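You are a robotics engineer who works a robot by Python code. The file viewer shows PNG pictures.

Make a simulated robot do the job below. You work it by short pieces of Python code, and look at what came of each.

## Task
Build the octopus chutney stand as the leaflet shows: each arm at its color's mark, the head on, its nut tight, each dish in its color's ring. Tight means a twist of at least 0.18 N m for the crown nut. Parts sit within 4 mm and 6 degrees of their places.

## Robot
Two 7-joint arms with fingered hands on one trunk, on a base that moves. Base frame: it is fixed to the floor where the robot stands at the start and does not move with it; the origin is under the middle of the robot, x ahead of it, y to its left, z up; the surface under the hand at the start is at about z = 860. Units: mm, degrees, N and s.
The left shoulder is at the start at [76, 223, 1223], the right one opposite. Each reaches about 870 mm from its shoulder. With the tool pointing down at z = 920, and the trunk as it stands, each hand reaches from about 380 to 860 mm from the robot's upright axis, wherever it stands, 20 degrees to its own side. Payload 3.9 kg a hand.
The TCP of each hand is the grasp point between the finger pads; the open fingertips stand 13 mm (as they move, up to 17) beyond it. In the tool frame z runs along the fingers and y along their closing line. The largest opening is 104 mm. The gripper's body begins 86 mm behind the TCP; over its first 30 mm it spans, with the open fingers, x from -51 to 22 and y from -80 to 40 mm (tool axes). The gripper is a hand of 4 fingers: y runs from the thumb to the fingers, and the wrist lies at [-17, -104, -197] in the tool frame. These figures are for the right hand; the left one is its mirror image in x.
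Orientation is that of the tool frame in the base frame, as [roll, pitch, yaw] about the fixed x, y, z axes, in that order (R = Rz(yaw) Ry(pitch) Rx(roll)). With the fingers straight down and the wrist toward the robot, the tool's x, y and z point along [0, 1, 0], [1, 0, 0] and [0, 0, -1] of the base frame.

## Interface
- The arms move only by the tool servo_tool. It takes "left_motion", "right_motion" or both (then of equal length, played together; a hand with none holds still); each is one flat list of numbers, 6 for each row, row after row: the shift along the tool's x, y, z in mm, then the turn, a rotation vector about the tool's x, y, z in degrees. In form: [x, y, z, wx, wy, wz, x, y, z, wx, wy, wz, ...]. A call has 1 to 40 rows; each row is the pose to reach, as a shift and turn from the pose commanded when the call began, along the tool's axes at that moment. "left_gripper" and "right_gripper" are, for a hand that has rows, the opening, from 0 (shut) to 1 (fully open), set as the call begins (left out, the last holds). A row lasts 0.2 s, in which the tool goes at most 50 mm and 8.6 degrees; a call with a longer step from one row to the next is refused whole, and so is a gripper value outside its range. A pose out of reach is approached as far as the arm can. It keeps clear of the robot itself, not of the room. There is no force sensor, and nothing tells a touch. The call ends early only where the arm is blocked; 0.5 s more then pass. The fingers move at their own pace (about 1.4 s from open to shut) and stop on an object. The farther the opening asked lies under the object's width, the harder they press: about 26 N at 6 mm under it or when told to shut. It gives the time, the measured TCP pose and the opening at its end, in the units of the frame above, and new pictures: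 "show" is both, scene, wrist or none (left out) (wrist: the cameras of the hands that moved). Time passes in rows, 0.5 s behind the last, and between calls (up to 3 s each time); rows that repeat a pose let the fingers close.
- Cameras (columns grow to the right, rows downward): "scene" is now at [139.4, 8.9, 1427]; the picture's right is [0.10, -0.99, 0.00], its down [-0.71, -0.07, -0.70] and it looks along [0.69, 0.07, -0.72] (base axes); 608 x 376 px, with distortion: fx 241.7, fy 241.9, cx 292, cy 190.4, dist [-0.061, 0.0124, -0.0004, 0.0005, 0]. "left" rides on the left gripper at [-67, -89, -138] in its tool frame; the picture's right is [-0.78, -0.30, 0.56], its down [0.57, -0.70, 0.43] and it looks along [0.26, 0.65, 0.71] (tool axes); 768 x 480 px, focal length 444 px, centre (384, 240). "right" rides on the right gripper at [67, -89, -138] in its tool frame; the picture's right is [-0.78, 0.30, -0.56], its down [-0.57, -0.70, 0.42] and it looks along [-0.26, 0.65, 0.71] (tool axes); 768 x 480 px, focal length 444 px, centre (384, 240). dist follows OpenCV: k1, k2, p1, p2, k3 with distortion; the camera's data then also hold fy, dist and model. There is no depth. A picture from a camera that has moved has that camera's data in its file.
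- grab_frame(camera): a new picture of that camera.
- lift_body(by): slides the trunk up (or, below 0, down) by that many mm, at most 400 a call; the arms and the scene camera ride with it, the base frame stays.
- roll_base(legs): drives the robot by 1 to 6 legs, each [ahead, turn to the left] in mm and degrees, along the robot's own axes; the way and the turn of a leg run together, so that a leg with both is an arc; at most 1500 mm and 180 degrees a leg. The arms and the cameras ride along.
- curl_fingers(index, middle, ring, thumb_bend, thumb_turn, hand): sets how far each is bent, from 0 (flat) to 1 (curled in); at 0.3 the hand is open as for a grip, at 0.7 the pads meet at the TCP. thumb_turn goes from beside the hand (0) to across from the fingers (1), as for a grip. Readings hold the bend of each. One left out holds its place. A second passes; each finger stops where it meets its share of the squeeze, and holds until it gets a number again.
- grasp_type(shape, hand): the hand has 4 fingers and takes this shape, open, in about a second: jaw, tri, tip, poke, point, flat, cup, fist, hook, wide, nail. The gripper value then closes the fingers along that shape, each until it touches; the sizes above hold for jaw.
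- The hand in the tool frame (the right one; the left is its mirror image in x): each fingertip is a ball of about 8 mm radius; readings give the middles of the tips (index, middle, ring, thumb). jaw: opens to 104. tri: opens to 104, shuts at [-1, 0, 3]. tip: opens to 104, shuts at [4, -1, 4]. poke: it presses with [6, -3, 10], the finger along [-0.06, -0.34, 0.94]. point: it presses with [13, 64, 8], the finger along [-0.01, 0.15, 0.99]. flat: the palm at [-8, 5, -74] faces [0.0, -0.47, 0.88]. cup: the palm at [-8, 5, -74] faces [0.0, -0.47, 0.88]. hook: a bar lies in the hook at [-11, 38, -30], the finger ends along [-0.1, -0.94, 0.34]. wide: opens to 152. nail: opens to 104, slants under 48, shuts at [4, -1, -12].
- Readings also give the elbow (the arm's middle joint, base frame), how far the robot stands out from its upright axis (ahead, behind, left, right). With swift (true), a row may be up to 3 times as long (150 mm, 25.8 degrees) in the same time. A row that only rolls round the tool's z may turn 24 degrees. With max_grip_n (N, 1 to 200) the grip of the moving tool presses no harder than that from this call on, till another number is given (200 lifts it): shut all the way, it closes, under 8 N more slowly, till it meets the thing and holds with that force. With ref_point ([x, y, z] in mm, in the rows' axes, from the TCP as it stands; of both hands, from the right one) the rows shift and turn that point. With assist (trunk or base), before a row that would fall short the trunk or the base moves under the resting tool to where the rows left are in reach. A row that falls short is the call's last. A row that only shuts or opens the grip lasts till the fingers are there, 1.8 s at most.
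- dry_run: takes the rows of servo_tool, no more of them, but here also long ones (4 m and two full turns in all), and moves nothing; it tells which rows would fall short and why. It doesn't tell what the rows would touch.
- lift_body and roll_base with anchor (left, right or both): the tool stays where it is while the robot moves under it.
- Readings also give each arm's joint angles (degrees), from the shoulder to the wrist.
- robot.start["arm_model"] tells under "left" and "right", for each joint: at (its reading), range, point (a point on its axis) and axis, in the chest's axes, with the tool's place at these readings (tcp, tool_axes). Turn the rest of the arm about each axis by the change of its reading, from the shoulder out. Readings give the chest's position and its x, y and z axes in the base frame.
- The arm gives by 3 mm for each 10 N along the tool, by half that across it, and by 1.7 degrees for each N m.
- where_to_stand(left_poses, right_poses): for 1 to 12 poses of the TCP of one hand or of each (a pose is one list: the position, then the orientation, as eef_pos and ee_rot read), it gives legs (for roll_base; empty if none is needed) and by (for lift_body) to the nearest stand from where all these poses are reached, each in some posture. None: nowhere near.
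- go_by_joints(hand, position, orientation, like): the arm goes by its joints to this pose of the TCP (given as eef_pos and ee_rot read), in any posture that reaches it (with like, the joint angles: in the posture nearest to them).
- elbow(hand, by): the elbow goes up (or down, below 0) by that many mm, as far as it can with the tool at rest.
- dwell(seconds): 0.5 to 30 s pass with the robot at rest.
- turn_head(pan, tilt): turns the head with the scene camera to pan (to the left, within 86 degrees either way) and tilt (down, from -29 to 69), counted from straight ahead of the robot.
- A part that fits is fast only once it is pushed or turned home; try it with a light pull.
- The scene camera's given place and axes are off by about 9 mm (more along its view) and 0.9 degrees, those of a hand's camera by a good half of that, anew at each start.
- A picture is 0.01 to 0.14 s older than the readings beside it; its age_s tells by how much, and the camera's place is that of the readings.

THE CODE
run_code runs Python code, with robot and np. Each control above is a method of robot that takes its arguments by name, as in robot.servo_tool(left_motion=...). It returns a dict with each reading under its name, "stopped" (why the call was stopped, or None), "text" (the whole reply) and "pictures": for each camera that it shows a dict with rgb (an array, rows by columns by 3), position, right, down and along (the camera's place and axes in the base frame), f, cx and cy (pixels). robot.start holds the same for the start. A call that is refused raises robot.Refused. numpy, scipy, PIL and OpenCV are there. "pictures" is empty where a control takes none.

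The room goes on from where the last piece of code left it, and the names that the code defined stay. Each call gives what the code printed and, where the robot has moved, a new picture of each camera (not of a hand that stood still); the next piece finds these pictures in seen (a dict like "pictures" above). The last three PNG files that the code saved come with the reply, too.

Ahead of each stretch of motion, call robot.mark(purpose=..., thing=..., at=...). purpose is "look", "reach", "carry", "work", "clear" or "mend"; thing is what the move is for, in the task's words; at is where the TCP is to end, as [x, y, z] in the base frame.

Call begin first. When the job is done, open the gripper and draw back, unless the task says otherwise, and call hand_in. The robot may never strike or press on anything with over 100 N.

Request:
begin()

```text
The code runs in /workdir/runs/start0.
time_s: 0.0
left_eef_pos: [514.9, 319.8, 1102.3]
left_ee_rot: [-179.8, -0.1, 90.0]
left_gripper_width: 103.6
left_shape: jaw
left_bend: [0.3, 0.3, 0.3, 0.3, 0.98]
left_fingertips: [[-11.6, 59.4, 3.1], [11.1, 60.1, 3.5], [34.9, 59.9, -0.8], [0.1, -60.3, 0.6]]
left_joint angles: [17.3, 49.7, 6.0, 130.8, 47.4, -102.1, 31.2]
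left_elbow: [177.6, 439.6, 1056.5]
right_eef_pos: [593.4, -166.8, 1185.7]
right_ee_rot: [180.0, 0.0, 90.1]
right_gripper_width: 103.6
right_shape: jaw
right_bend: [0.3, 0.3, 0.3, 0.3, 0.98]
right_fingertips: [[12.0, 59.6, 3.2], [-10.7, 60.0, 3.7], [-35.1, 59.1, 0.6], [-0.7, -59.4, 1.4]]
right_joint angles: [69.4, 65.3, -35.8, 96.8, -112.5, 89.9, -140.2]
right_elbow: [289.9, -429.1, 1247.3]
trunk travel left (down, up): [-675.0, 265.0]
robot x, y, heading: [-1.1, 0.3, -0.1]
stands out: [671.0, 235.0, 519.0, 506.0]
chest position: [0.6, 0.1, 1221.4]
chest axes: [[1.0, 0.0, -0.0002], [0.0, 1.0, 0.0], [0.0002, 0.0, 1.0]]
head pan, tilt: [5.8, 45.8]
at 0 s; pictures: scene, right, left
```

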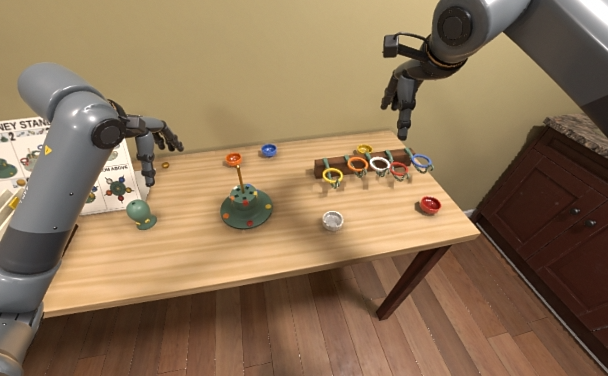

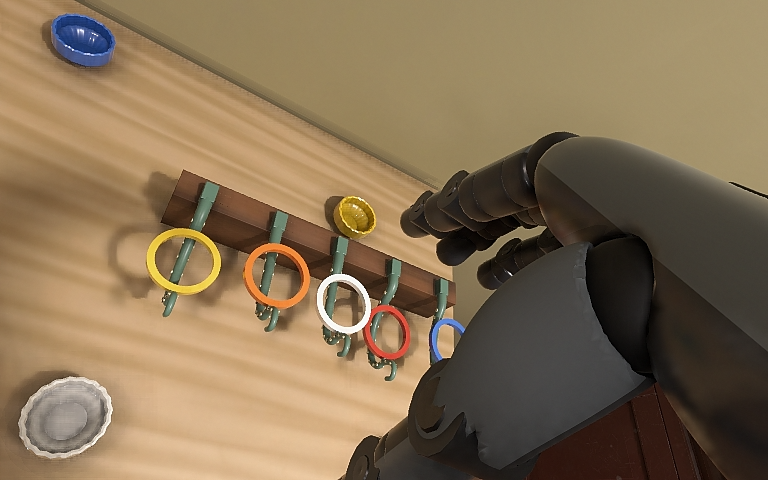

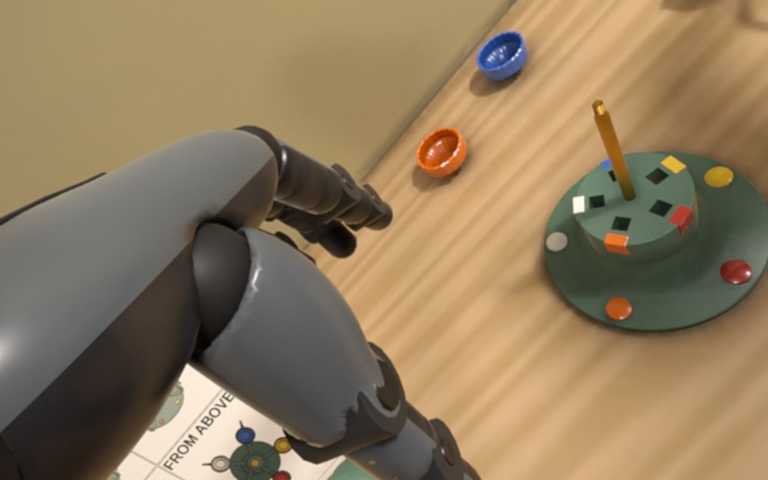

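```python
import cv2, json
from PIL import Image
print(robot.start.keys())
for k,v in robot.start.items():
    if k not in('pictures','text'): print(k, v)
for c,p in robot.start['pictures'].items():
    print(c,{k:v for k,v in p.items() if k!='rgb'})
def save(img,name,crop=None,s=1):
    im=img
    if crop is not None:
        x0,y0,x1,y1=crop; im=im[y0:y1,x0:x1]
    if s!=1: im=cv2.resize(im,None,fx=s,fy=s,interpolation=cv2.INTER_CUBIC)
    Image.fromarray(im).save(name)
P0=robot.start['pictures']
save(P0['scene']['rgb'],'a.png',(0,100,304,290),4)
save(P0['scene']['rgb'],'b.png',(200,100,504,290),4)
```

```text
dict_keys(['stopped', 'text', 'time_s', 'left_eef_pos', 'left_ee_rot', 'left_gripper_width', 'left_shape', 'left_bend', 'left_fingertips', 'left_joint angles', 'left_elbow', 'right_eef_pos', 'right_ee_rot', 'right_gripper_width', 'right_shape', 'right_bend', 'right_fingertips', 'right_joint angles', 'right_elbow', 'trunk travel left (down, up)', 'robot x, y, heading', 'stands out', 'chest position', 'chest axes', 'head pan, tilt', 'pictures', 'arm_model'])
stopped None
time_s 0.0
left_eef_pos [514.9, 319.8, 1102.3]
left_ee_rot [-179.8, -0.1, 90.0]
left_gripper_width 103.6
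left_shape jaw
left_bend [0.3, 0.3, 0.3, 0.3, 0.98]
left_fingertips [[-11.6, 59.4, 3.1], [11.1, 60.1, 3.5], [34.9, 59.9, -0.8], [0.1, -60.3, 0.6]]
left_joint angles [17.3, 49.7, 6.0, 130.8, 47.4, -102.1, 31.2]
left_elbow [177.6, 439.6, 1056.5]
right_eef_pos [593.4, -166.8, 1185.7]
right_ee_rot [180.0, 0.0, 90.1]
right_gripper_width 103.6
right_shape jaw
right_bend [0.3, 0.3, 0.3, 0.3, 0.98]
right_fingertips [[12.0, 59.6, 3.2], [-10.7, 60.0, 3.7], [-35.1, 59.1, 0.6], [-0.7, -59.4, 1.4]]
right_joint angles [69.4, 65.3, -35.8, 96.8, -112.5, 89.9, -140.2]
right_elbow [289.9, -429.1, 1247.3]
trunk travel left (down, up) [-675.0, 265.0]
robot x, y, heading [-1.1, 0.3, -0.1]
stands out [671.0, 235.0, 519.0, 506.0]
chest position [0.6, 0.1, 1221.4]
chest axes [[1.0, 0.0, -0.0002], [0.0, 1.0, 0.0], [0.0002, 0.0, 1.0]]
head pan, tilt [5.8, 45.8]
arm_model {'left': {'at': [17.27, 49.67, 5.95, 130.78, 47.35, -102.1, 31.15], 'range': [[-66.0, 170.0], [-23.0, 147.0], [-147.0, 147.0], [2.0, 144.0], [-164.0, 164.0], [-115.0, 115.0], [-172.0, 172.0]], 'point': [[69.8, 153.5, 0.1], [75.9, 222.7, 1.0], [97.6, 287.9, -52.0], [176.1, 439.4, -165.0], [259.2, 400.8, -98.6], [410.4, 336.4, 76.0], [443.5, 336.4, 32.0]], 'axis': [[0.0001, -0.9553, -0.2955], [0.9549, -0.0877, 0.2838], [-0.2506, -0.7511, 0.6108], [0.2577, -0.6599, -0.7057], [-0.5429, 0.5053, -0.6708], [-0.4133, -0.8561, -0.3104], [-0.601, 0.0004, 0.7993]], 'slides': [False, False, False, False, False, False, False], 'tcp': [514.7, 319.5, -120.7], 'tool_axes': [[-0.0002, 1.0, -0.0006], [1.0, 0.0002, -0.001], [-0.001, -0.0006, -1.0]]}, 'right': {'at': [69.41, 65.27, -35.79, 96.76, -112.47, 89.91, -140.19], 'range': [[-66.0, 170.0], [-23.0, 147.0], [-147.0, 147.0], [2.0, 144.0], [-164.0, 164.0], [-115.0, 115.0], [-172.0, 172.0]], 'point':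 [[69.8, -153.6, 0.1], [89.0, -219.2, 12.8], [143.3, -286.8, 12.4], [290.5, -428.3, 25.3], [378.4, -379.6, 77.1], [489.2, -183.9, 160.3], [522.3, -183.9, 116.4]], 'axis': [[-0.0001, -0.9553, 0.2955], [-0.3514, -0.2766, -0.8944], [0.6254, -0.7803, -0.0044], [-0.3596, -0.2932, 0.8859], [0.6141, 0.6404, 0.4612], [-0.5118, 0.768, -0.3849], [0.6017, 0.0007, -0.7987]], 'slides': [False, False, False, False, False, False, False], 'tcp': [593.6, -167.0, -36.2], 'tool_axes': [[-0.0006, 1.0, 0.0004], [1.0, 0.0006, -0.0001], [-0.0001, 0.0004, -1.0]]}}
scene {'position': array([ 139.4,    8.9, 1427. ]), 'right': array([ 0.1011, -0.9949,  0.    ]), 'down': array([-0.7132, -0.0725, -0.6972]), 'along': array([ 0.6937,  0.0705, -0.7168]), 'f': 241.7, 'cx': 292.0, 'cy': 190.4, 'fy': 241.9, 'dist': array([-0.061 ,  0.0124, -0.0004,  0.0005,  0.    ]), 'model': 'radial', 'age_s': 0.025}
right {'position': array([ 505.5, -100.3, 1322.8]), 'right': array([ 0.2957, -0.777 ,  0.5558]), 'down': array([-0.7008, -0.5718, -0.4266]), 'along': array([ 0.6492, -0.2633, -0.7136]), 'f': 444.5, 'cx': 384.0, 'cy': 240.0, 'age_s': 0.033}
left {'position': array([ 427.6,  251.1, 1239.1]), 'right': array([-0.2968, -0.7766, -0.5556]), 'down': array([-0.7021,  0.5718, -0.4243]), 'along': array([ 0.6473,  0.2642, -0.715 ]), 'f': 444.5, 'cx': 384.0, 'cy': 240.0, 'age_s': 0.026}
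at 0 s; pictures: a.png, b.png
```

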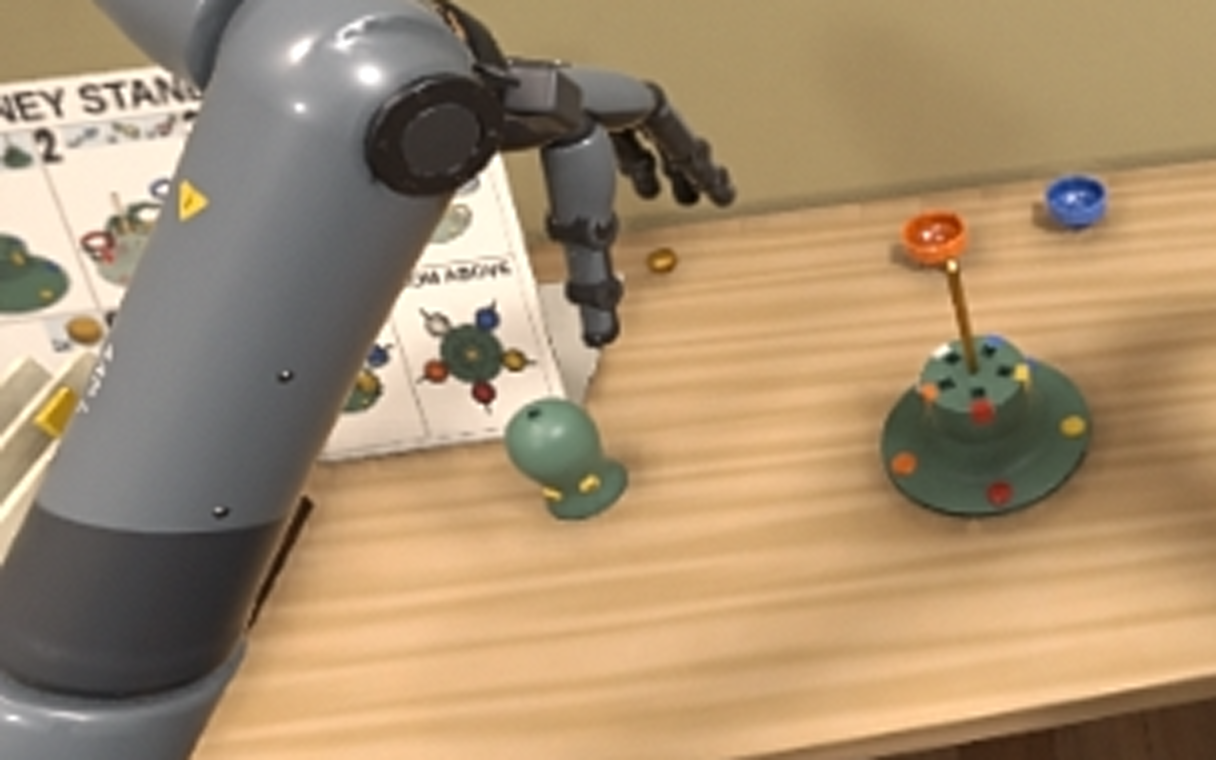

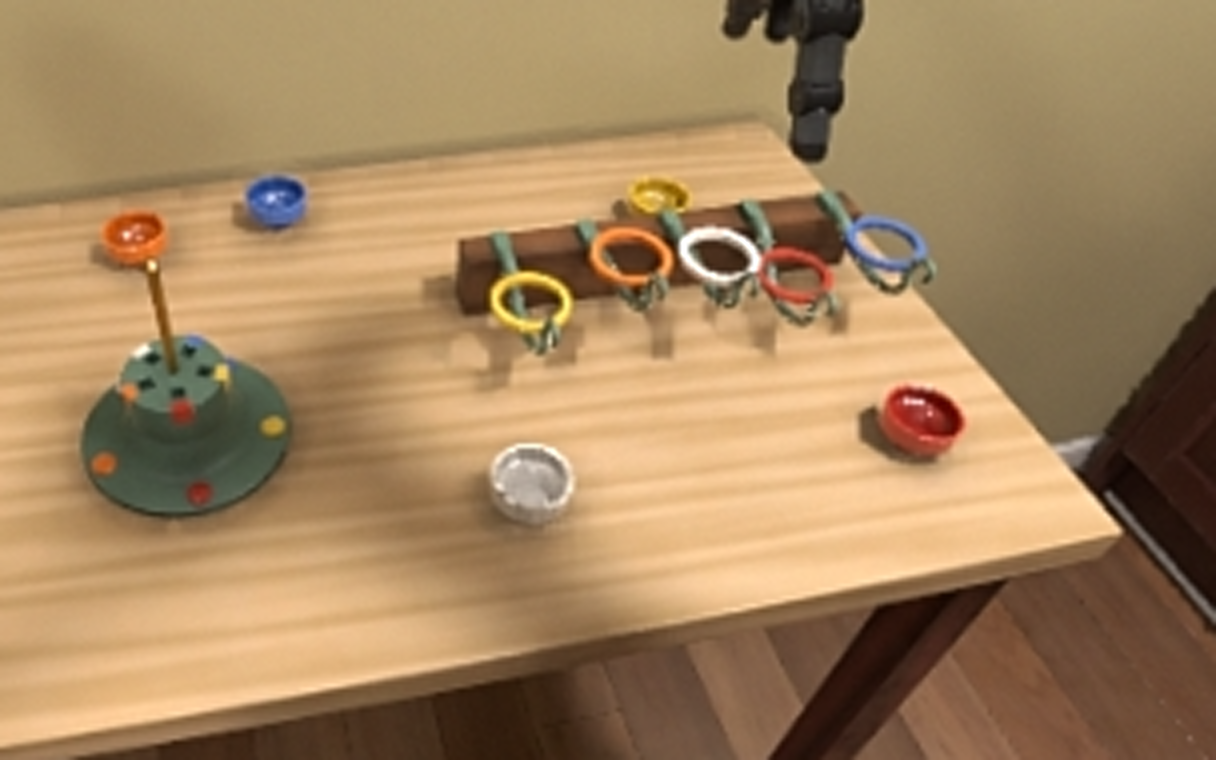

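```python
from scipy.spatial.transform import Rotation as Rot, Slerp
from scipy.optimize import least_squares
np.set_printoptions(precision=2,suppress=True,linewidth=150)
def ray(p,u,v):
    if 'dist' in p and p.get('dist') is not None:
        K=np.array([[p['f'],0,p['cx']],[0,p['fy'],p['cy']],[0,0,1]])
        x,y=cv2.undistortPoints(np.array([[[u,v]]],float),K,np.array(p['dist'],float)).ravel()
    else:
        x=(u-p['cx'])/p['f']; y=(v-p['cy'])/p['f']
    d=np.array(p['right'])*x+np.array(p['down'])*y+np.array(p['along'])
    return np.array(p['position'],float),d/np.linalg.norm(d)
def onz(p,u,v,z):
    o,d=ray(p,u,v); return o+d*(z-o[2])/d[2]
def proj(p,X):
    X=np.atleast_2d(np.array(X,float))-np.array(p['position'])
    c=np.stack([X@np.array(p['right']),X@np.array(p['down']),X@np.array(p['along'])],1)
    x=c[:,0]/c[:,2]; y=c[:,1]/c[:,2]
    if 'dist' in p and p.get('dist') is not None:
        k1,k2,p1,p2,k3=p['dist']; r2=x*x+y*y; g=1+k1*r2+k2*r2*r2+k3*r2**3
        x,y=x*g+2*p1*x*y+p2*(r2+2*x*x), y*g+p1*(r2+2*y*y)+2*p2*x*y
        return np.stack([p['f']*x+p['cx'],p['fy']*y+p['cy']],1)
    return np.stack([p['f']*x+p['cx'],p['f']*y+p['cy']],1)
def tri(obs):
    A=np.zeros((3,3));b=np.zeros(3);rs=[]
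    for p,u,v in obs:
        o,d=ray(p,u,v);M=np.eye(3)-np.outer(d,d);A+=M;b+=M@o;rs.append((o,M))
    X=np.linalg.solve(A,b)
    return X,[round(float(np.linalg.norm(M@(X-o))),1) for o,M in rs]
S,L,R_=P0['scene'],P0['left'],P0['right']
print('rod top',tri([(S,238,166.3),(L,598,104)]))
print('red dot',tri([(S,250,223),(L,736,271)]))
print('orange dot',tri([(S,226,215.8),(L,619,308)]))
print('yellow dot',tri([(S,268.2,206.5),(L,719,177)]))
print('blue dish',tri([(S,269,148.5),(L,502,51),(R_,83,36)]))
print('orange dish',tri([(S,233.5,158),(L,441,150)]))
print('white dish',tri([(S,333,219),(R_,66,417)]))
print('yellow dish',tri([(S,364.7,148.5),(R_,355,215)]))
for n,a,b in [('yel',(333,175),(184,260)),('or',(358,163.5),(277,275)),('wh',(380,163),(344,304)),('red',(399.5,168.5),(387,332))]:
    print(n,tri([(S,*a),(R_,*b)]))
for n,uv in dict(head=(147,222),nut=(165.5,165),leafR=(141,206),leafL=(80,215),red=(431,209),tblFR=(479,234),tblBR=(391,130),tblF=(50,313),rackL=(315,178),rackR=(411,165)).items():
    print(n,onz(S,*uv,860))
save(L['rgb'],'a.png',(500,60,768,360),4)
save(R_['rgb'],'b.png',(100,150,480,400),3)
```

```text
rod top (array([ 587.29,  187.85, 1042.66]), [4.8, 4.8])
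red dot (array([530.8 , 162.31, 887.14]), [5.5, 5.5])
orange dot (array([548.02, 235.43, 887.65]), [5.8, 5.8])
yellow dot (array([593.62, 122.85, 888.75]), [4.7, 4.7])
blue dish (array([877.84, 160.79, 885.49]), [10.6, 5.7, 6.1])
orange dish (array([772.11, 274.16, 914.8 ]), [2.4, 2.4])
white dish (array([561.82, -70.93, 884.67]), [7.4, 7.4])
yellow dish (array([ 912.54, -199.9 ,  883.47]), [9.8, 9.8])
yel (array([707.71, -68.61, 918.46]), [7.2, 7.2])
or (array([ 723.33, -141.81,  959.49]), [8.8, 8.8])
wh (array([ 734.94, -211.18,  960.54]), [9.9, 9.9])
red (array([ 753.25, -281.6 ,  930.82]), [7.9, 7.9])
head [514.64 479.11 860.  ]
nut [771.35 545.82 860.  ]
leafR [571.71 531.06 860.  ]
leafL [515.45 708.37 860.  ]
red [ 651.57 -372.08  860.  ]
tblFR [ 568.6  -486.58  860.  ]
tblBR [1100.38 -330.96  860.  ]
tblF [242.52 576.51 860.  ]
rackL [755.4   -8.17 860.  ]
rackR [ 863.03 -360.53  860.  ]
at 0 s; pictures: a.png, b.png
```

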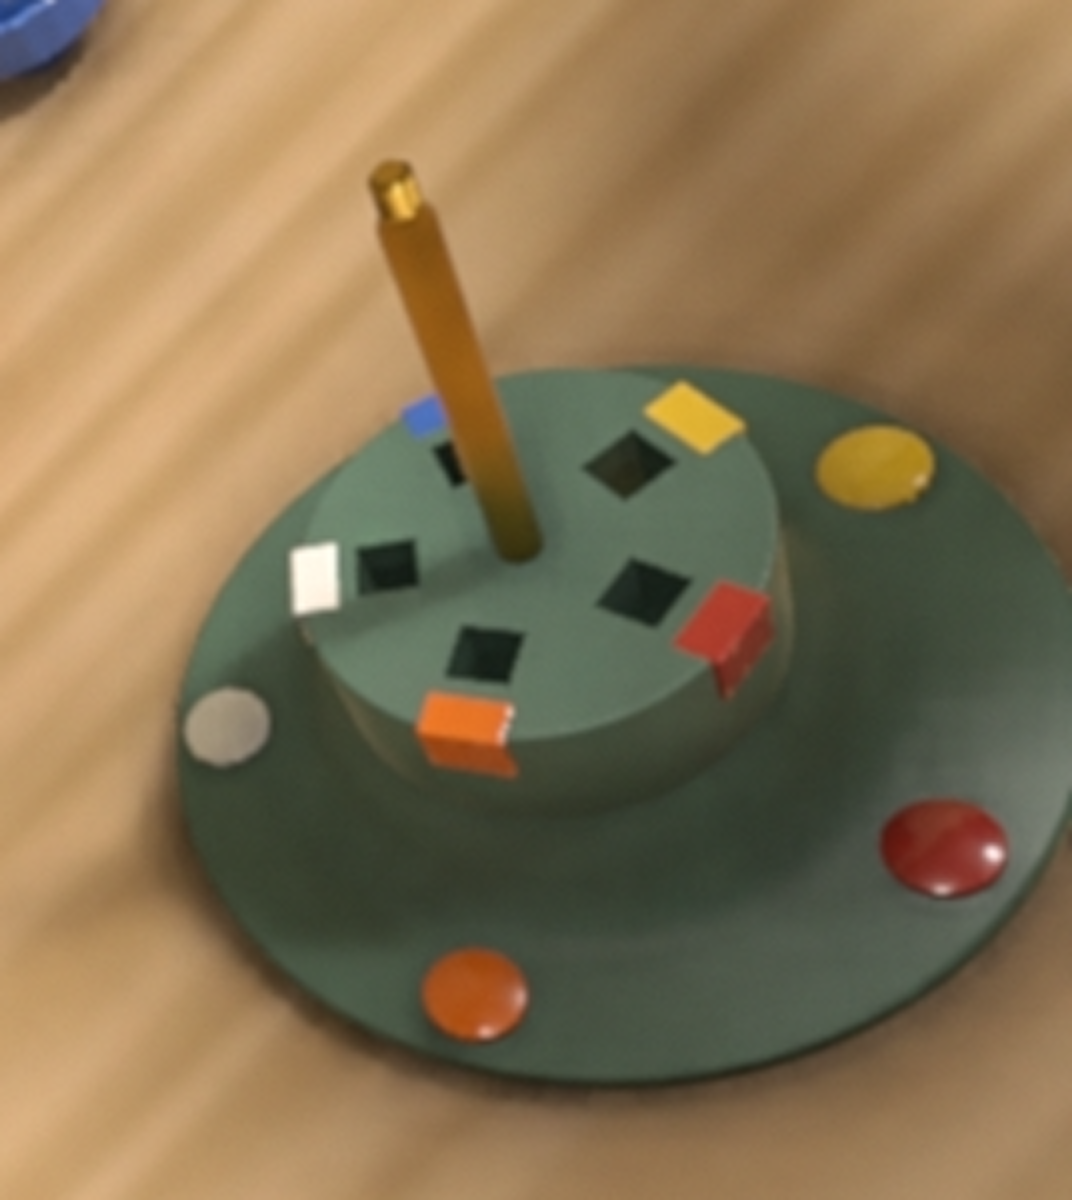

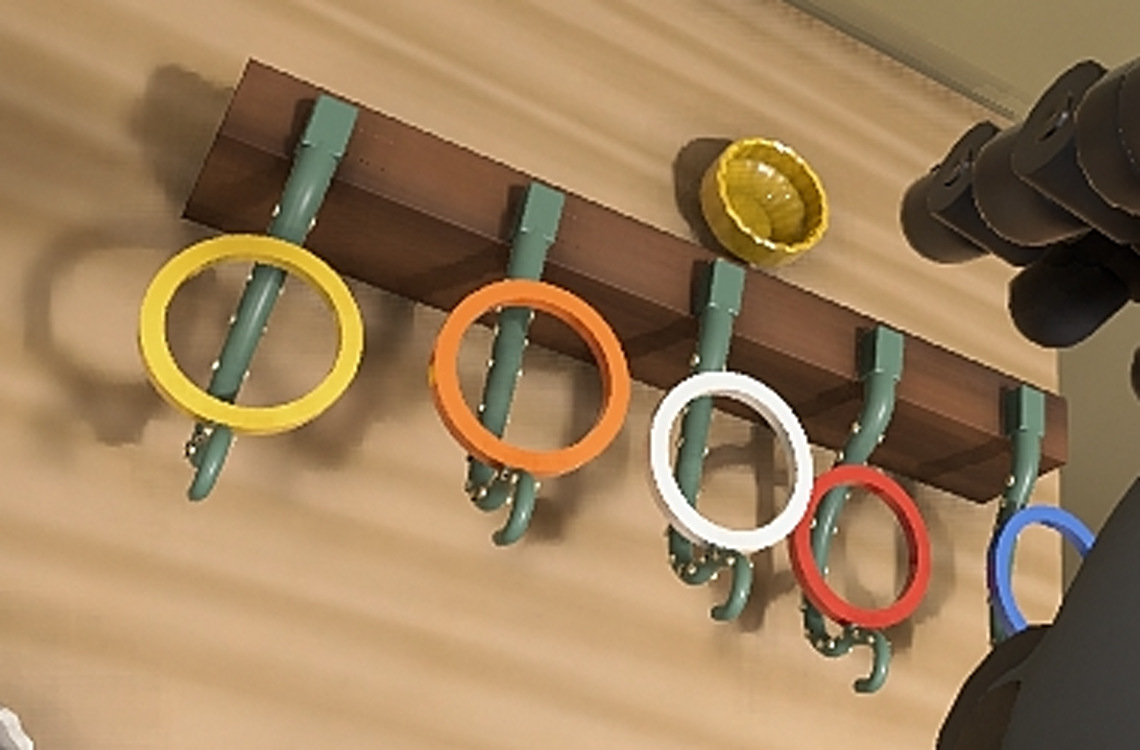

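```python
print('fig',tri([(S,118,188.3),(L,255,462)]))
def T_of(pos,rpy):
    T=np.eye(4);T[:3,:3]=Rot.from_euler('xyz',rpy,degrees=True).as_matrix();T[:3,3]=pos;return T
def TR(pos,R):
    T=np.eye(4);T[:3,:3]=R;T[:3,3]=pos;return T
def rpy(T): return Rot.from_matrix(T[:3,:3]).as_euler('xyz',degrees=True)
def Rz(a): return Rot.from_euler('z',a,degrees=True).as_matrix()
def Rx(a): return Rot.from_euler('x',a,degrees=True).as_matrix()
def Ry(a): return Rot.from_euler('y',a,degrees=True).as_matrix()
RD=np.array([[0,1,0],[1,0,0],[0,0,-1.]])
def down(az,tx=0,ty=0):
    # fingers down, tool y toward azimuth az; then tilt about tool x, tool y
    return Rz(az)@RD@Rx(tx)@Ry(ty)
last=robot.start
def meas(h,r=None):
    r=r or last
    return T_of(r[h+'_eef_pos'],r[h+'_ee_rot'])
cmd={h:meas(h) for h in('left','right')}
AM=robot.start['arm_model']
def fk(h,q,full=False):
    m=AM[h];T=np.eye(4);pts=[]
    for i in range(7):
        a=np.array(m['axis'][i]);a/=np.linalg.norm(a);p=np.array(m['point'][i])
        pts.append(T[:3,:3]@p+T[:3,3])
        R=Rot.from_rotvec(a*np.radians(q[i]-m['at'][i])).as_matrix()
        T=T@TR(p-R@p,R)
    E=T@TR(m['tcp'],np.array(m['tool_axes']).T)
    return (E,np.array(pts)) if full else E
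def chestT(r=None):
    r=r or last
    return TR(r['chest position'],np.array(r['chest axes']).T)
def ik(h,T,q0,C=None,w=0.02):
    C=chestT() if C is None else C
    Tc=np.linalg.inv(C)@T
    lo,hi=np.array(AM[h]['range']).T
    q0=np.clip(q0,lo+2.1,hi-2.1)
    def f(q):
        E=fk(h,q)
        return np.r_[E[:3,3]-Tc[:3,3],3*np.degrees(Rot.from_matrix(Tc[:3,:3].T@E[:3,:3]).as_rotvec()),w*(q-q0)]
    s=least_squares(f,q0,bounds=(lo+2,hi-2))
    return s.x,float(np.linalg.norm(s.fun[:6]))
def relrow(T0,T):
    D=np.linalg.inv(T0)@T
    return list(D[:3,3])+list(np.degrees(Rot.from_matrix(D[:3,:3]).as_rotvec()))
def dense(T0,wps,blend=0.0,N=60):
    Ts=[T0]+list(wps);P=[];Q=[]
    for A,B in zip(Ts[:-1],Ts[1:]):
        sl=Slerp([0,1],Rot.from_matrix([A[:3,:3],B[:3,:3]]))
        ang=np.degrees(Rot.from_matrix(A[:3,:3].T@B[:3,:3]).magnitude())
        n=max(2,int(max(np.linalg.norm(B[:3,3]-A[:3,3]),ang*5.8)))
        for t in np.linspace(0,1,n+1)[(1 if P else 0):]:
            P.append(A[:3,3]*(1-t)+B[:3,3]*t);Q.append(sl(t).as_quat())
    P=np.array(P);Q=np.array(Q)
    for i in range(1,len(Q)):
        if Q[i]@Q[i-1]<0:Q[i]=-Q[i]
    if blend>0 and len(wps)>1:
        P2=P.copy();Q2=Q.copy()
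        for i in range(len(P)):
            k=int(min(blend,i,len(P)-1-i))
            P2[i]=P[i-k:i+k+1].mean(0);Q2[i]=Q[i-k:i+k+1].mean(0)
        P,Q=P2,Q2/np.linalg.norm(Q2,axis=1)[:,None]
    return P,Q
def path(T0,wps,v=42,blend=30,n=None,ease=True):
    P,Q=dense(T0,wps,blend)
    Rq=Rot.from_quat(Q)
    ds=np.maximum(np.linalg.norm(np.diff(P,axis=0),axis=1),np.degrees((Rq[:-1].inv()*Rq[1:]).magnitude())*5.85)+1e-9
    s=np.r_[0,np.cumsum(ds)];Ltot=s[-1]
    def prof(n):
        w=np.ones(n)
        if ease and n>=4:
            w[0]=.5;w[-1]=.35;w[-2]=.75
        return np.cumsum(w)/w.sum(),w.max()/w.sum()
    if n is None:
        n=1
        while prof(n)[1]*Ltot>v:n+=1
    out=[];sl=Slerp(s,Rq)
    for t in prof(n)[0]:
        x=min(t*Ltot,Ltot)
        out.append(TR([np.interp(x,s,P[:,j]) for j in range(3)],sl(x).as_matrix()))
    return out
def rows(h,Ts): return [float(x) for T in Ts for x in relrow(cmd[h],T)]
LOG=[];PICS=[]
def note(r):
    global last
    last=r;LOG.append({k:v for k,v in r.items() if k!='pictures'})
    return r
def status(r=None,hs=('left','right')):
    r=r or last
    print('t',r['time_s'],'stopped',r['stopped'],'chest',r['chest position'],'base',r['robot x, y, heading'])
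    for h in hs:
        M=meas(h,r)
        print(h,r[h+'_eef_pos'],r[h+'_ee_rot'],'w',r[h+'_gripper_width'],'err',M[:3,3]-cmd[h][:3,3],np.degrees(Rot.from_matrix(M[:3,:3]@cmd[h][:3,:3].T).as_rotvec()),'q',r[h+'_joint angles'])
def play(left=None,right=None,lg=None,rg=None,**kw):
    n=max(len(left or []),len(right or []));a={}
    for h,Ts,g in(('left',left,lg),('right',right,rg)):
        if Ts:
            Ts=list(Ts)+[Ts[-1]]*(n-len(Ts))
            a[h+'_motion']=rows(h,Ts)
            if g is not None:a[h+'_gripper']=g
    r=robot.servo_tool(**a,**kw);note(r)
    for h,Ts in(('left',left),('right',right)):
        if Ts:cmd[h]=Ts[-1].copy()
    if r['stopped']:print('STOPPED',r['text'])
    return r
def dry(left=None,right=None):
    n=max(len(left or []),len(right or []));a={}
    for h,Ts in(('left',left),('right',right)):
        if Ts:a[h+'_motion']=rows(h,list(Ts)+[Ts[-1]]*(n-len(Ts)))
    r=robot.dry_run(**a);return r
CAM={'left':dict(p=[-67,-89,-138]),'right':dict(p=[67,-89,-138])}
for h in CAM:
    p=P0[h];M=meas(h,robot.start)
    CAM[h]=np.linalg.inv(M)@TR(p['position'],np.array([p['right'],p['down'],p['along']]).T)
    print(h,CAM[h])
def camat(h,T):
    C=T@CAM[h]
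    return dict(position=C[:3,3],right=C[:3,0],down=C[:3,1],along=C[:3,2],f=444.5,cx=384.,cy=240.)
pts=dict(lr=[571,531,860],ll=[470,860,860],tr=[700,570,1050],tl=[600,900,1050],head=[500,470,940],nut=[771,546,860])
for pos,az,tx in [([480,470,1150],75,-20),([470,480,1150],85,-20),([450,500,1150],70,-20),([470,500,1170],80,-15)]:
    T=TR(pos,down(az,tx));c=camat('left',T)
    print(pos,az,tx,T[:3,2],c['position'],{k:proj(c,v)[0].round() for k,v in pts.items()})
    print(ik('left',T,last['left_joint angles']))
    print(dry(left=path(cmd['left'],[T]))['text'][:400])
```

```text
fig (array([592.47, 591.16, 909.95]), [5.0, 5.0])
left [[  -0.78    0.57    0.26  -68.46]
 [  -0.29   -0.7     0.65  -87.78]
 [   0.56    0.43    0.71 -136.61]
 [   0.      0.      0.      1.  ]]
right [[  -0.78   -0.57   -0.26   66.65]
 [   0.29   -0.7     0.65  -87.78]
 [  -0.56    0.43    0.71 -137.1 ]
 [   0.      0.      0.      1.  ]]
[480, 470, 1150] 75 -20 [ 0.09  0.33 -0.94] [ 512.69  327.48 1248.35] {'lr': array([668., 414.]), 'll': array([424., 304.]), 'tr': array([667., 114.]), 'tl': array([402., 143.]), 'head': array([622., 503.]), 'nut': array([837., 236.])}
(array([  22.6 ,   96.09,  -18.71,  130.09,   44.66, -113.  ,  108.95]), 0.048243670512687124)
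every row is in reach
left fingertips at the last pose, as now bent (base frame): [[506.0, 521.0, 1166.0], [484.0, 528.0, 1165.0], [461.0, 533.0, 1169.0], [465.0, 416.0, 1127.0]]
[470, 480, 1150] 85 -20 [ 0.03  0.34 -0.94] [ 526.94  345.32 1248.35] {'lr': array([719., 425.]), 'll': array([467., 273.]), 'tr': array([773.,  95.]), 'tl': array([458., 103.]), 'head': array([652., 517.]), 'nut': array([967., 250.])}
(array([  71.18,  103.9 ,  -71.26,  130.17,   55.18, -113.  ,  121.69]), 0.2983534783584191)
every row is in reach
left fingertips at the last pose, as now bent (base frame): [[487.0, 535.0, 1166.0], [464.0, 538.0, 1165.0], [440.0, 539.0, 1169.0], [465.0, 424.0, 1127.0]]
[450, 500, 1150] 70 -20 [ 0.12  0.32 -0.94] [ 470.14  355.17 1248.35] {'lr': array([717., 408.]), 'll': array([431., 315.]), 'tr': array([705.,  91.]), 'tl': array([403., 148.]), 'head': array([702., 504.]), 'nut': array([864., 216.])}
(array([  -3.63,   80.45,   11.1 ,  132.29,   28.96, -113.  ,   90.4 ]), 0.027897271631705224)
every row is in reach
left fingertips at the last pose, as now bent (base frame): [[480.0, 549.0, 1166.0], [459.0, 558.0, 1165.0], [436.0, 565.0, 1169.0], [431.0, 447.0, 1127.0]]
[470, 500, 1170] 80 -15 [ 0.04  0.25 -0.97] [ 516.56  369.79 1279.24] {'lr': array([707., 418.]), 'll': array([445., 279.]), 'tr': array([753., 112.]), 'tl': array([429., 111.]), 'head': array([668., 521.]), 'nut': array([907., 241.])}
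(array([  15.09,   97.99,   -6.23,  124.71,   52.41, -113.  ,  106.41]), 0.031213770824083765)
every row is in reach
left fingertips at the last pose, as now bent (base frame): [[492.0, 555.0, 1181.0], [469.0, 560.0, 1180.0], [445.0, 563.0, 1184.0], [460.0, 443.0, 1152.0]]
at 0 s; pictures: scene
```

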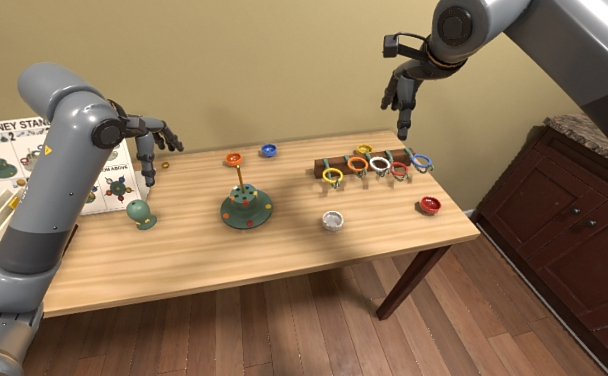

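```python
def keep(r,tag):
    for c,p in r['pictures'].items():
        d=dict(p);d['cam']=c;d['tag']=tag
        d['read']={k:v for k,v in r.items() if k not in('pictures','text','arm_model')}
        PICS.append(d);IM[tag+c[0]]=d
IM={}
keep(robot.start,'0')
T=TR([470,480,1150],down(75,-18))
robot.mark(purpose='look',thing='leaflet',at=list(T[:3,3]))
r=play(left=path(cmd['left'],[T]),show='both');keep(r,'1');status()
print(r['pictures'].keys())
save(r['pictures']['left']['rgb'],'a.png',None,2)
```

```text
t 3.1 stopped None chest [0.3, -0.2, 1217.2] base [-1.1, 0.3, -0.1]
left [468.9, 480.4, 1149.9] [162.1, 0.4, 164.8] w 103.6 err [-1.1  0.4 -0.1] [-0.2  -0.36 -0.2 ] q [11.1, 90.3, -4.0, 129.5, 41.4, -115.2, 103.1]
right [593.7, -166.9, 1185.8] [180.0, 0.0, 90.1] w 103.6 err [ 0.3 -0.1  0.1] [0. 0. 0.] q [70.0, 65.1, -35.7, 96.3, -112.3, 90.4, -140.5]
dict_keys(['scene', 'left'])
at 3 s; pictures: scene, left, a.png
```

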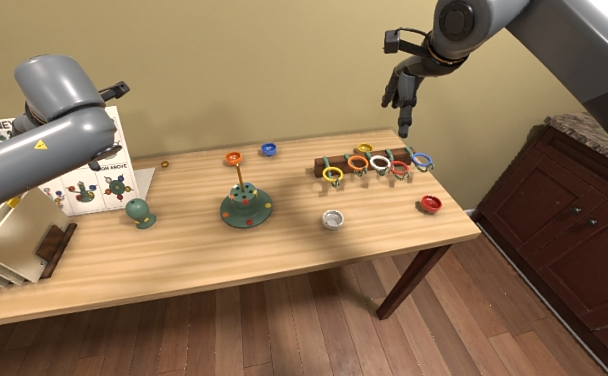

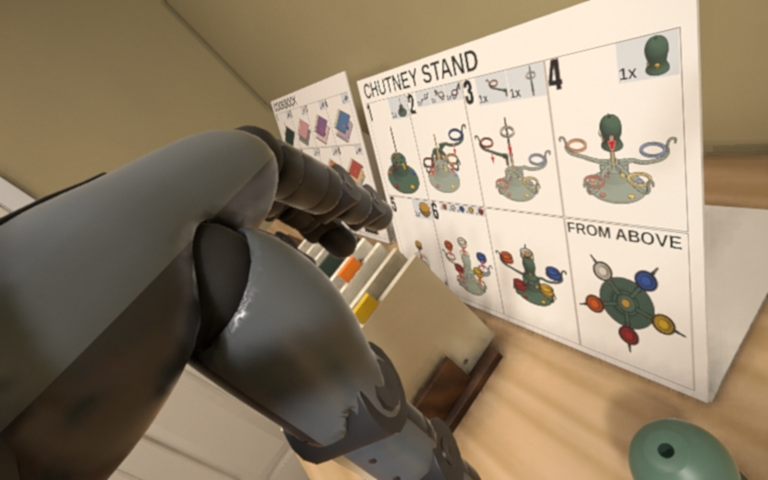

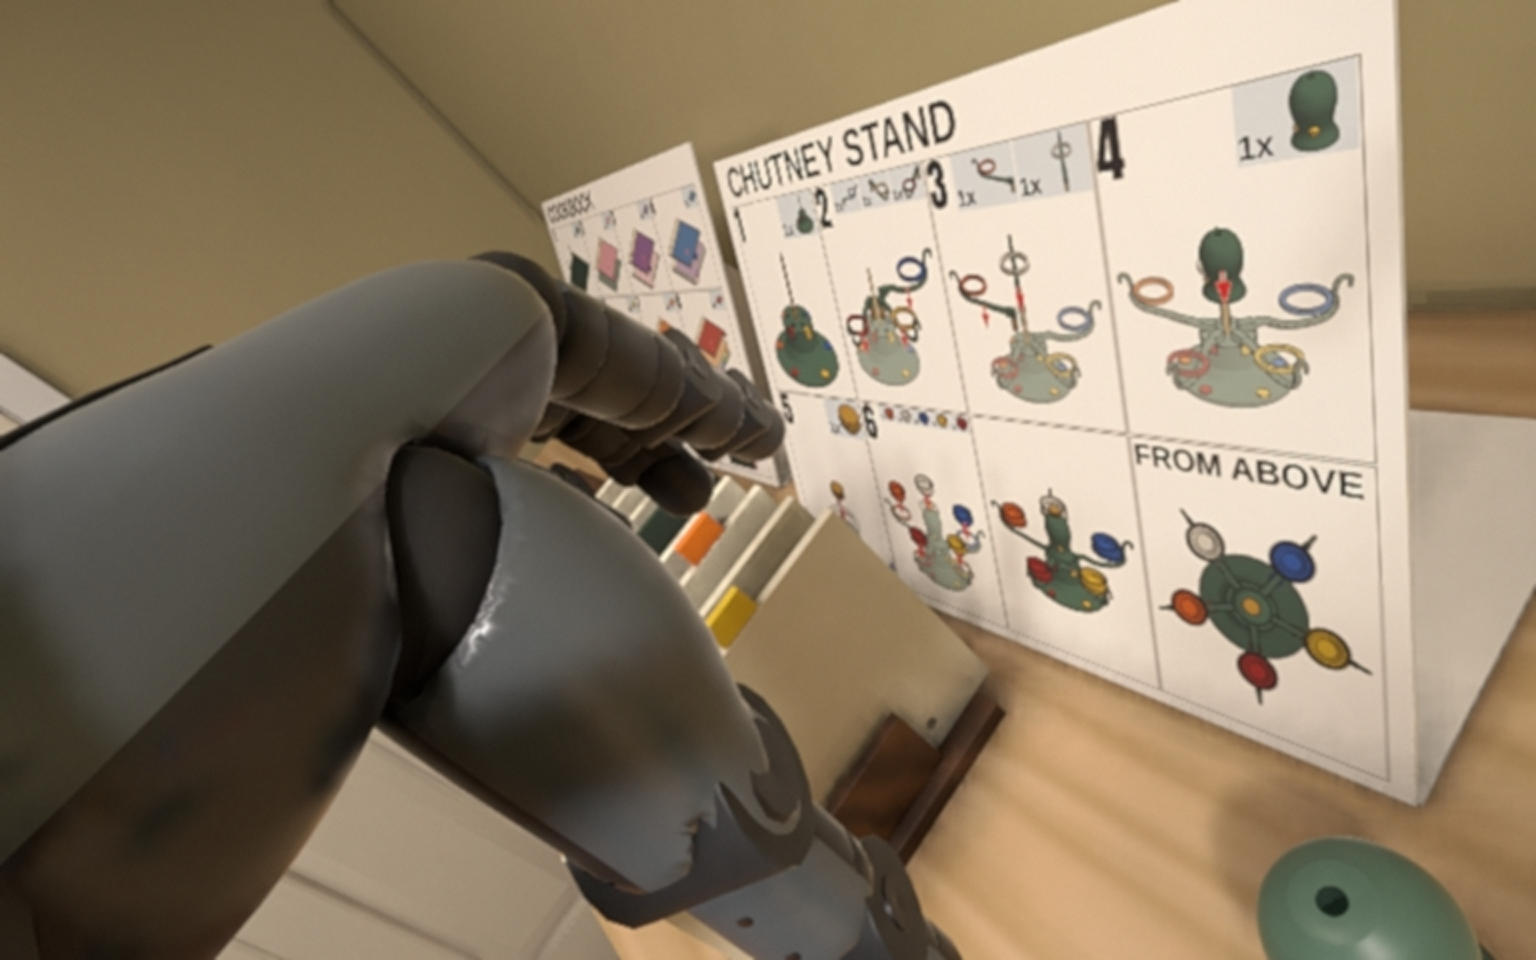

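```python
ims=[IM['1l']['rgb'].astype(np.float32)]
for i in range(3):
    g=robot.grab_frame(camera='left'); ims.append(g['pictures']['left']['rgb'].astype(np.float32))
im=np.mean(ims,0).astype(np.uint8)
src=np.float32([[367,104],[680.5,27.5],[694.5,389.5],[689,233.5]])
# 4 pts: TL, TR, BR, and mid-left
src=np.float32([[367,104],[680.5,27.5],[694.5,389.5],[388.5,196]])
dst=np.float32([[20,60],[1620,60],[1620,1060],[20,560]])
H=cv2.getPerspectiveTransform(np.float32([[367,104],[680.5,27.5],[688,232.5],[388.5,196]]),np.float32([[20,60],[1620,60],[1620,560],[20,560]]))
w=cv2.warpPerspective(im,H,(1660,1100),flags=cv2.INTER_CUBIC)
save(w,'a.png')
save(w,'b.png',(400,40,1250,580),2)
```

```text
at 3 s; pictures: a.png, b.png
```

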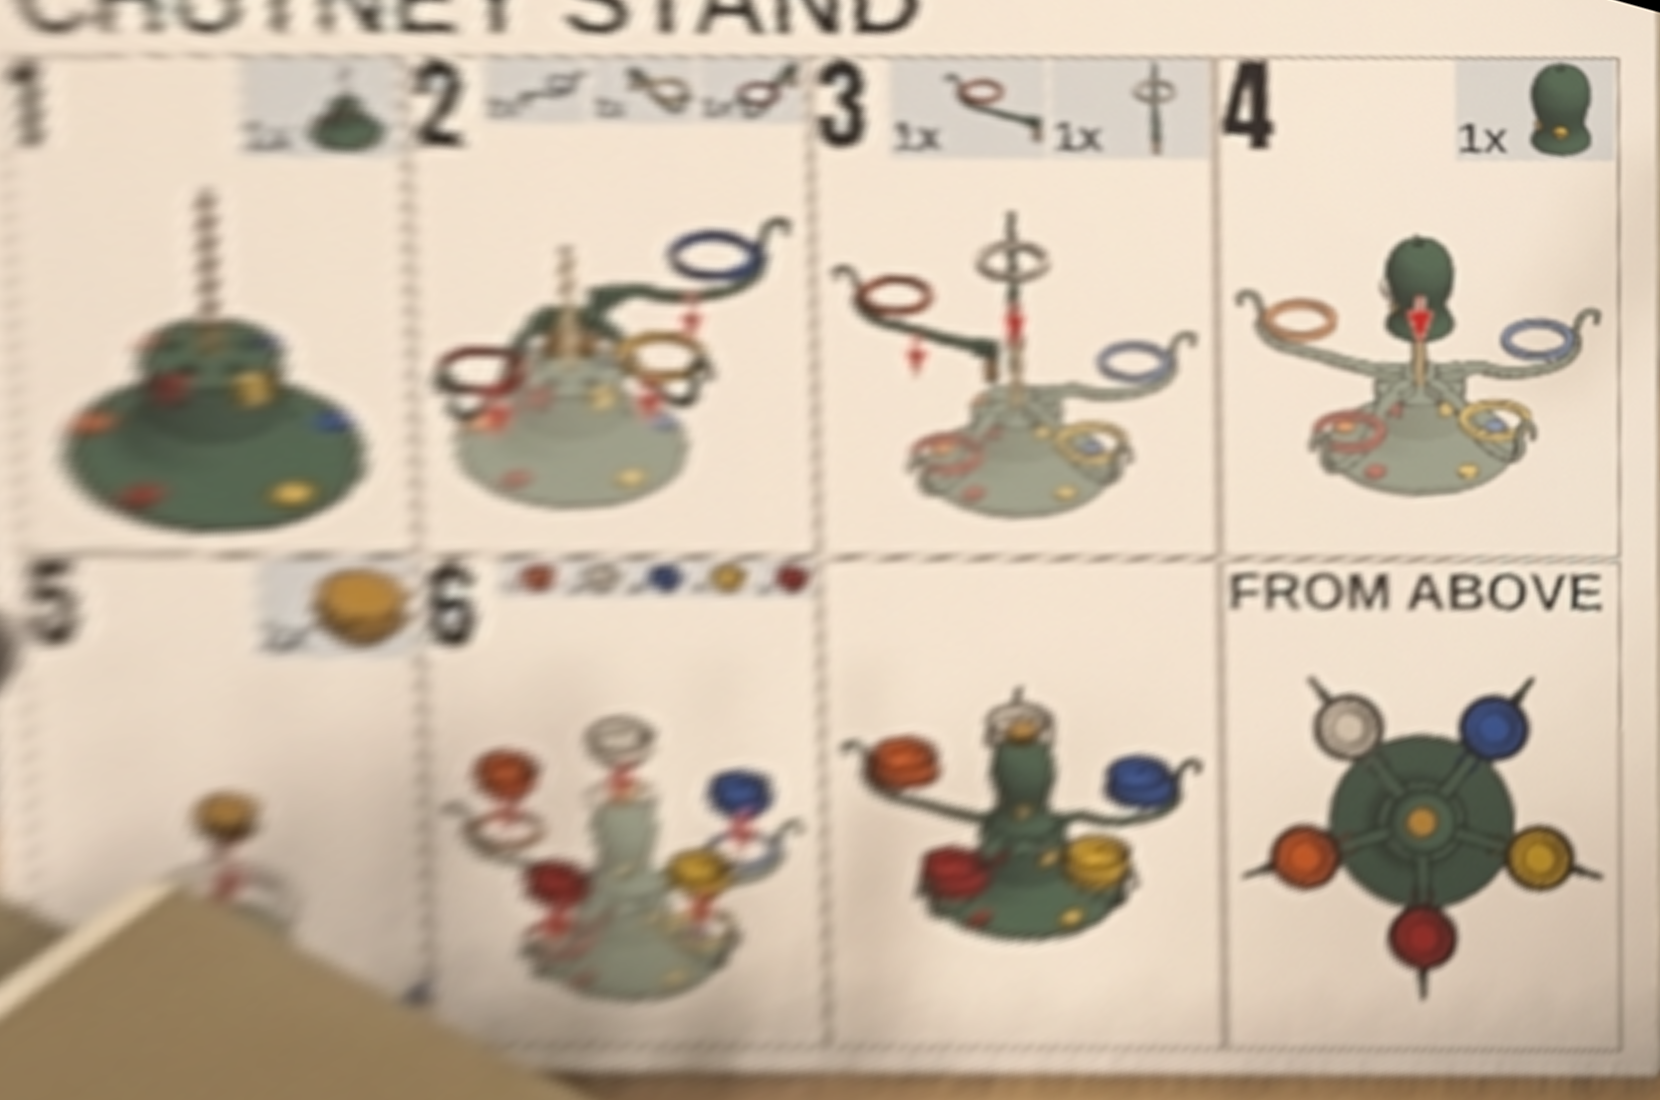

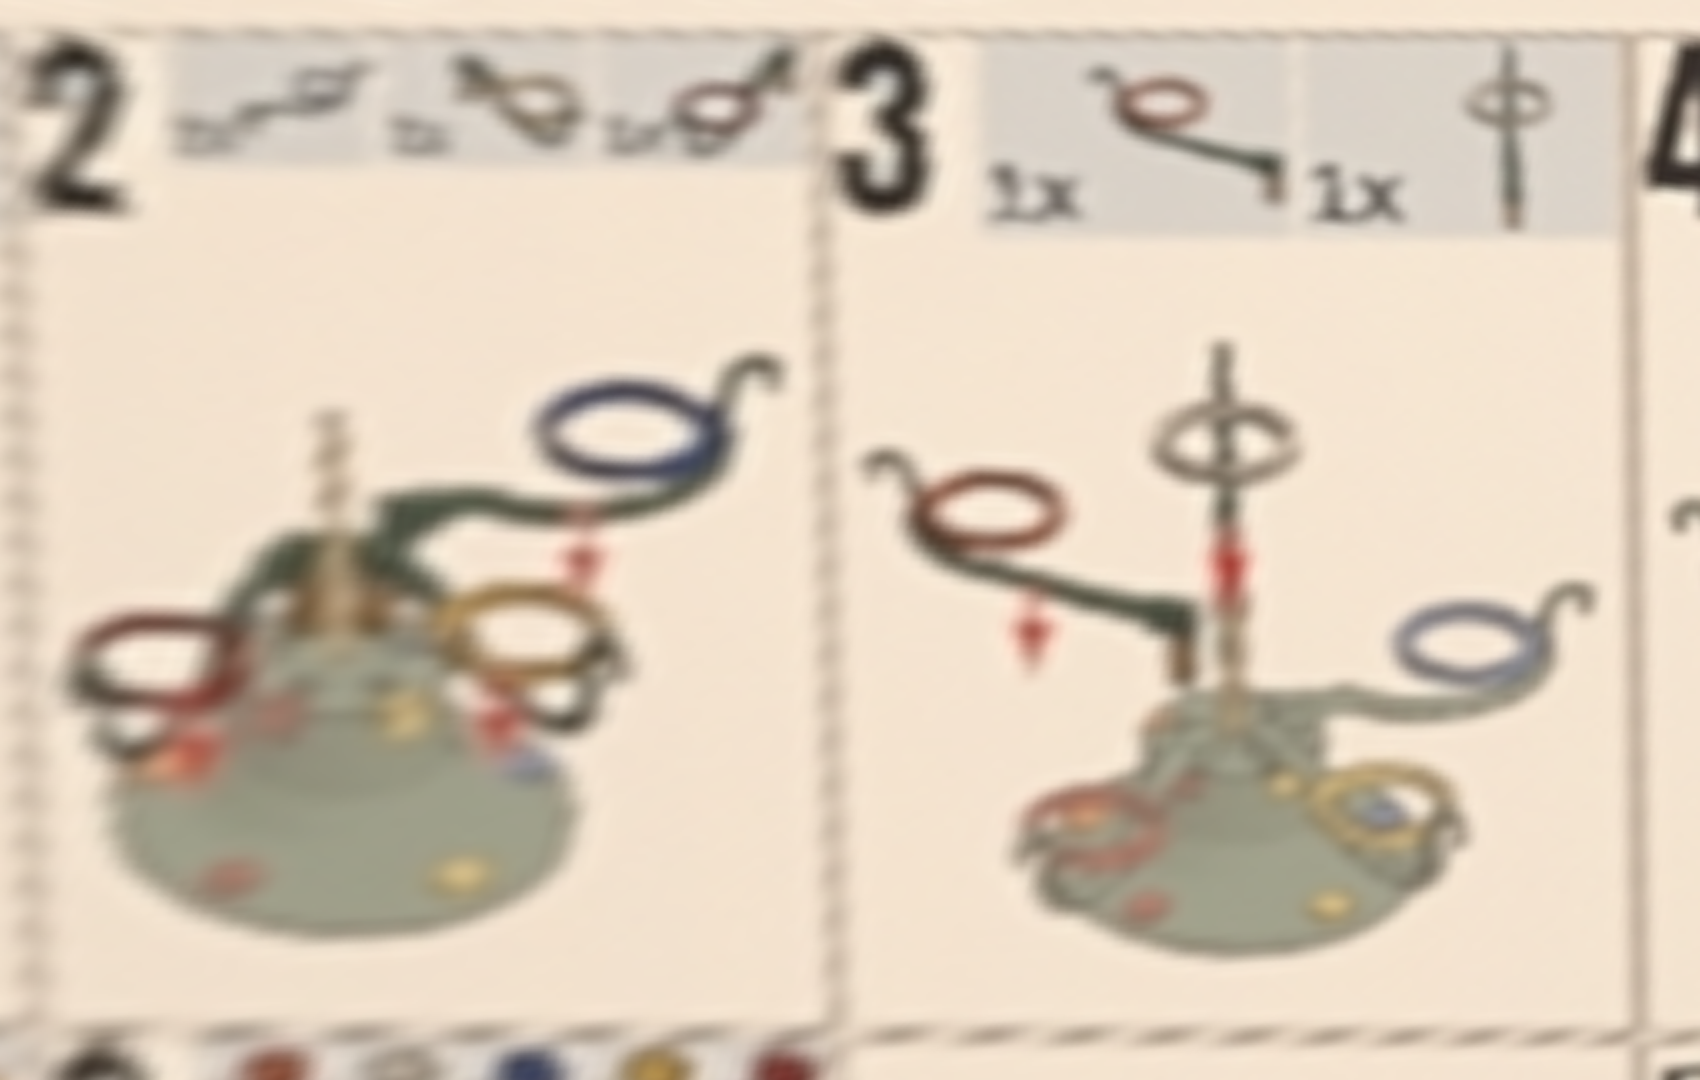

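```python
def avgpic(c,tag,n=4):
    ps=[robot.grab_frame(camera=c) for i in range(n)]
    r=ps[-1];d=dict(r['pictures'][c])
    d['rgb']=np.mean([p['pictures'][c]['rgb'].astype(np.float32) for p in ps],0).round().astype(np.uint8)
    d['cam']=c;d['tag']=tag;d['read']={k:v for k,v in last.items() if k not in('pictures','text','arm_model')}
    IM[tag+c[0]]=d
    return d
def zoom(p,crop,s,name=None,pts=None,lines=None,grid=10,gamma=1.0):
    im=p['rgb'] if isinstance(p,dict) else p
    x0,y0,x1,y1=crop
    x0=max(0,int(x0));y0=max(0,int(y0));x1=min(im.shape[1],int(x1));y1=min(im.shape[0],int(y1))
    z=cv2.resize(im[y0:y1,x0:x1],None,fx=s,fy=s,interpolation=cv2.INTER_CUBIC)
    if gamma!=1:z=(255*(z/255.)**gamma).astype(np.uint8)
    z=np.ascontiguousarray(z)
    f=lambda u,v:(int(round((u-x0+.5)*s-.5)),int(round((v-y0+.5)*s-.5)))
    if grid:
        for u in range(-(-x0//grid)*grid,x1,grid):
            a=f(u,0)[0];cv2.line(z,(a,0),(a,8),(255,255,255),1);cv2.putText(z,str(u),(a-12,20),0,.38,(0,255,255),1)
        for v in range(-(-y0//grid)*grid,y1,grid):
            a=f(0,v)[1];cv2.line(z,(0,a),(8,a),(255,255,255),1);cv2.putText(z,str(v),(10,a+4),0,.38,(0,255,255),1)
    for l in (lines or []):
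        col=(255,0,255)
        if isinstance(l,tuple):l,col=l
        q=np.array([[(u-x0+.5)*s-.5,(v-y0+.5)*s-.5] for u,v in l])
        if np.all(np.isfinite(q)) and np.abs(q).max()<1e5:cv2.polylines(z,[(q*16).round().astype(np.int32)],False,col,1,cv2.LINE_AA,4)
    if pts is not None:
        for u,v in pts: cv2.drawMarker(z,f(u,v),(0,255,255),cv2.MARKER_CROSS,9,1)
    if name:Image.fromarray(z).save(name)
    return z
g=robot.grab_frame(camera='scene');print(g.keys(),g['text'])
avgpic('scene','1');avgpic('right','1')
print(IM['1s']['position'],IM['1s']['along'],IM['1r']['position'],IM['1r']['along'])
zoom(IM['1s'],(305,135,445,205),10,'a.png')
zoom(IM['1r'],(135,160,315,345),6,'b.png')
zoom(IM['1r'],(300,210,480,395),6,'c.png')
```

```text
dict_keys(['stopped', 'text', 'taken', 'pictures']) taken
[ 139.5    8.9 1422.2] [ 0.69  0.07 -0.72] [ 505.9 -100.4 1323. ] [ 0.65 -0.26 -0.71]
at 3 s; pictures: a.png, b.png, c.png
```

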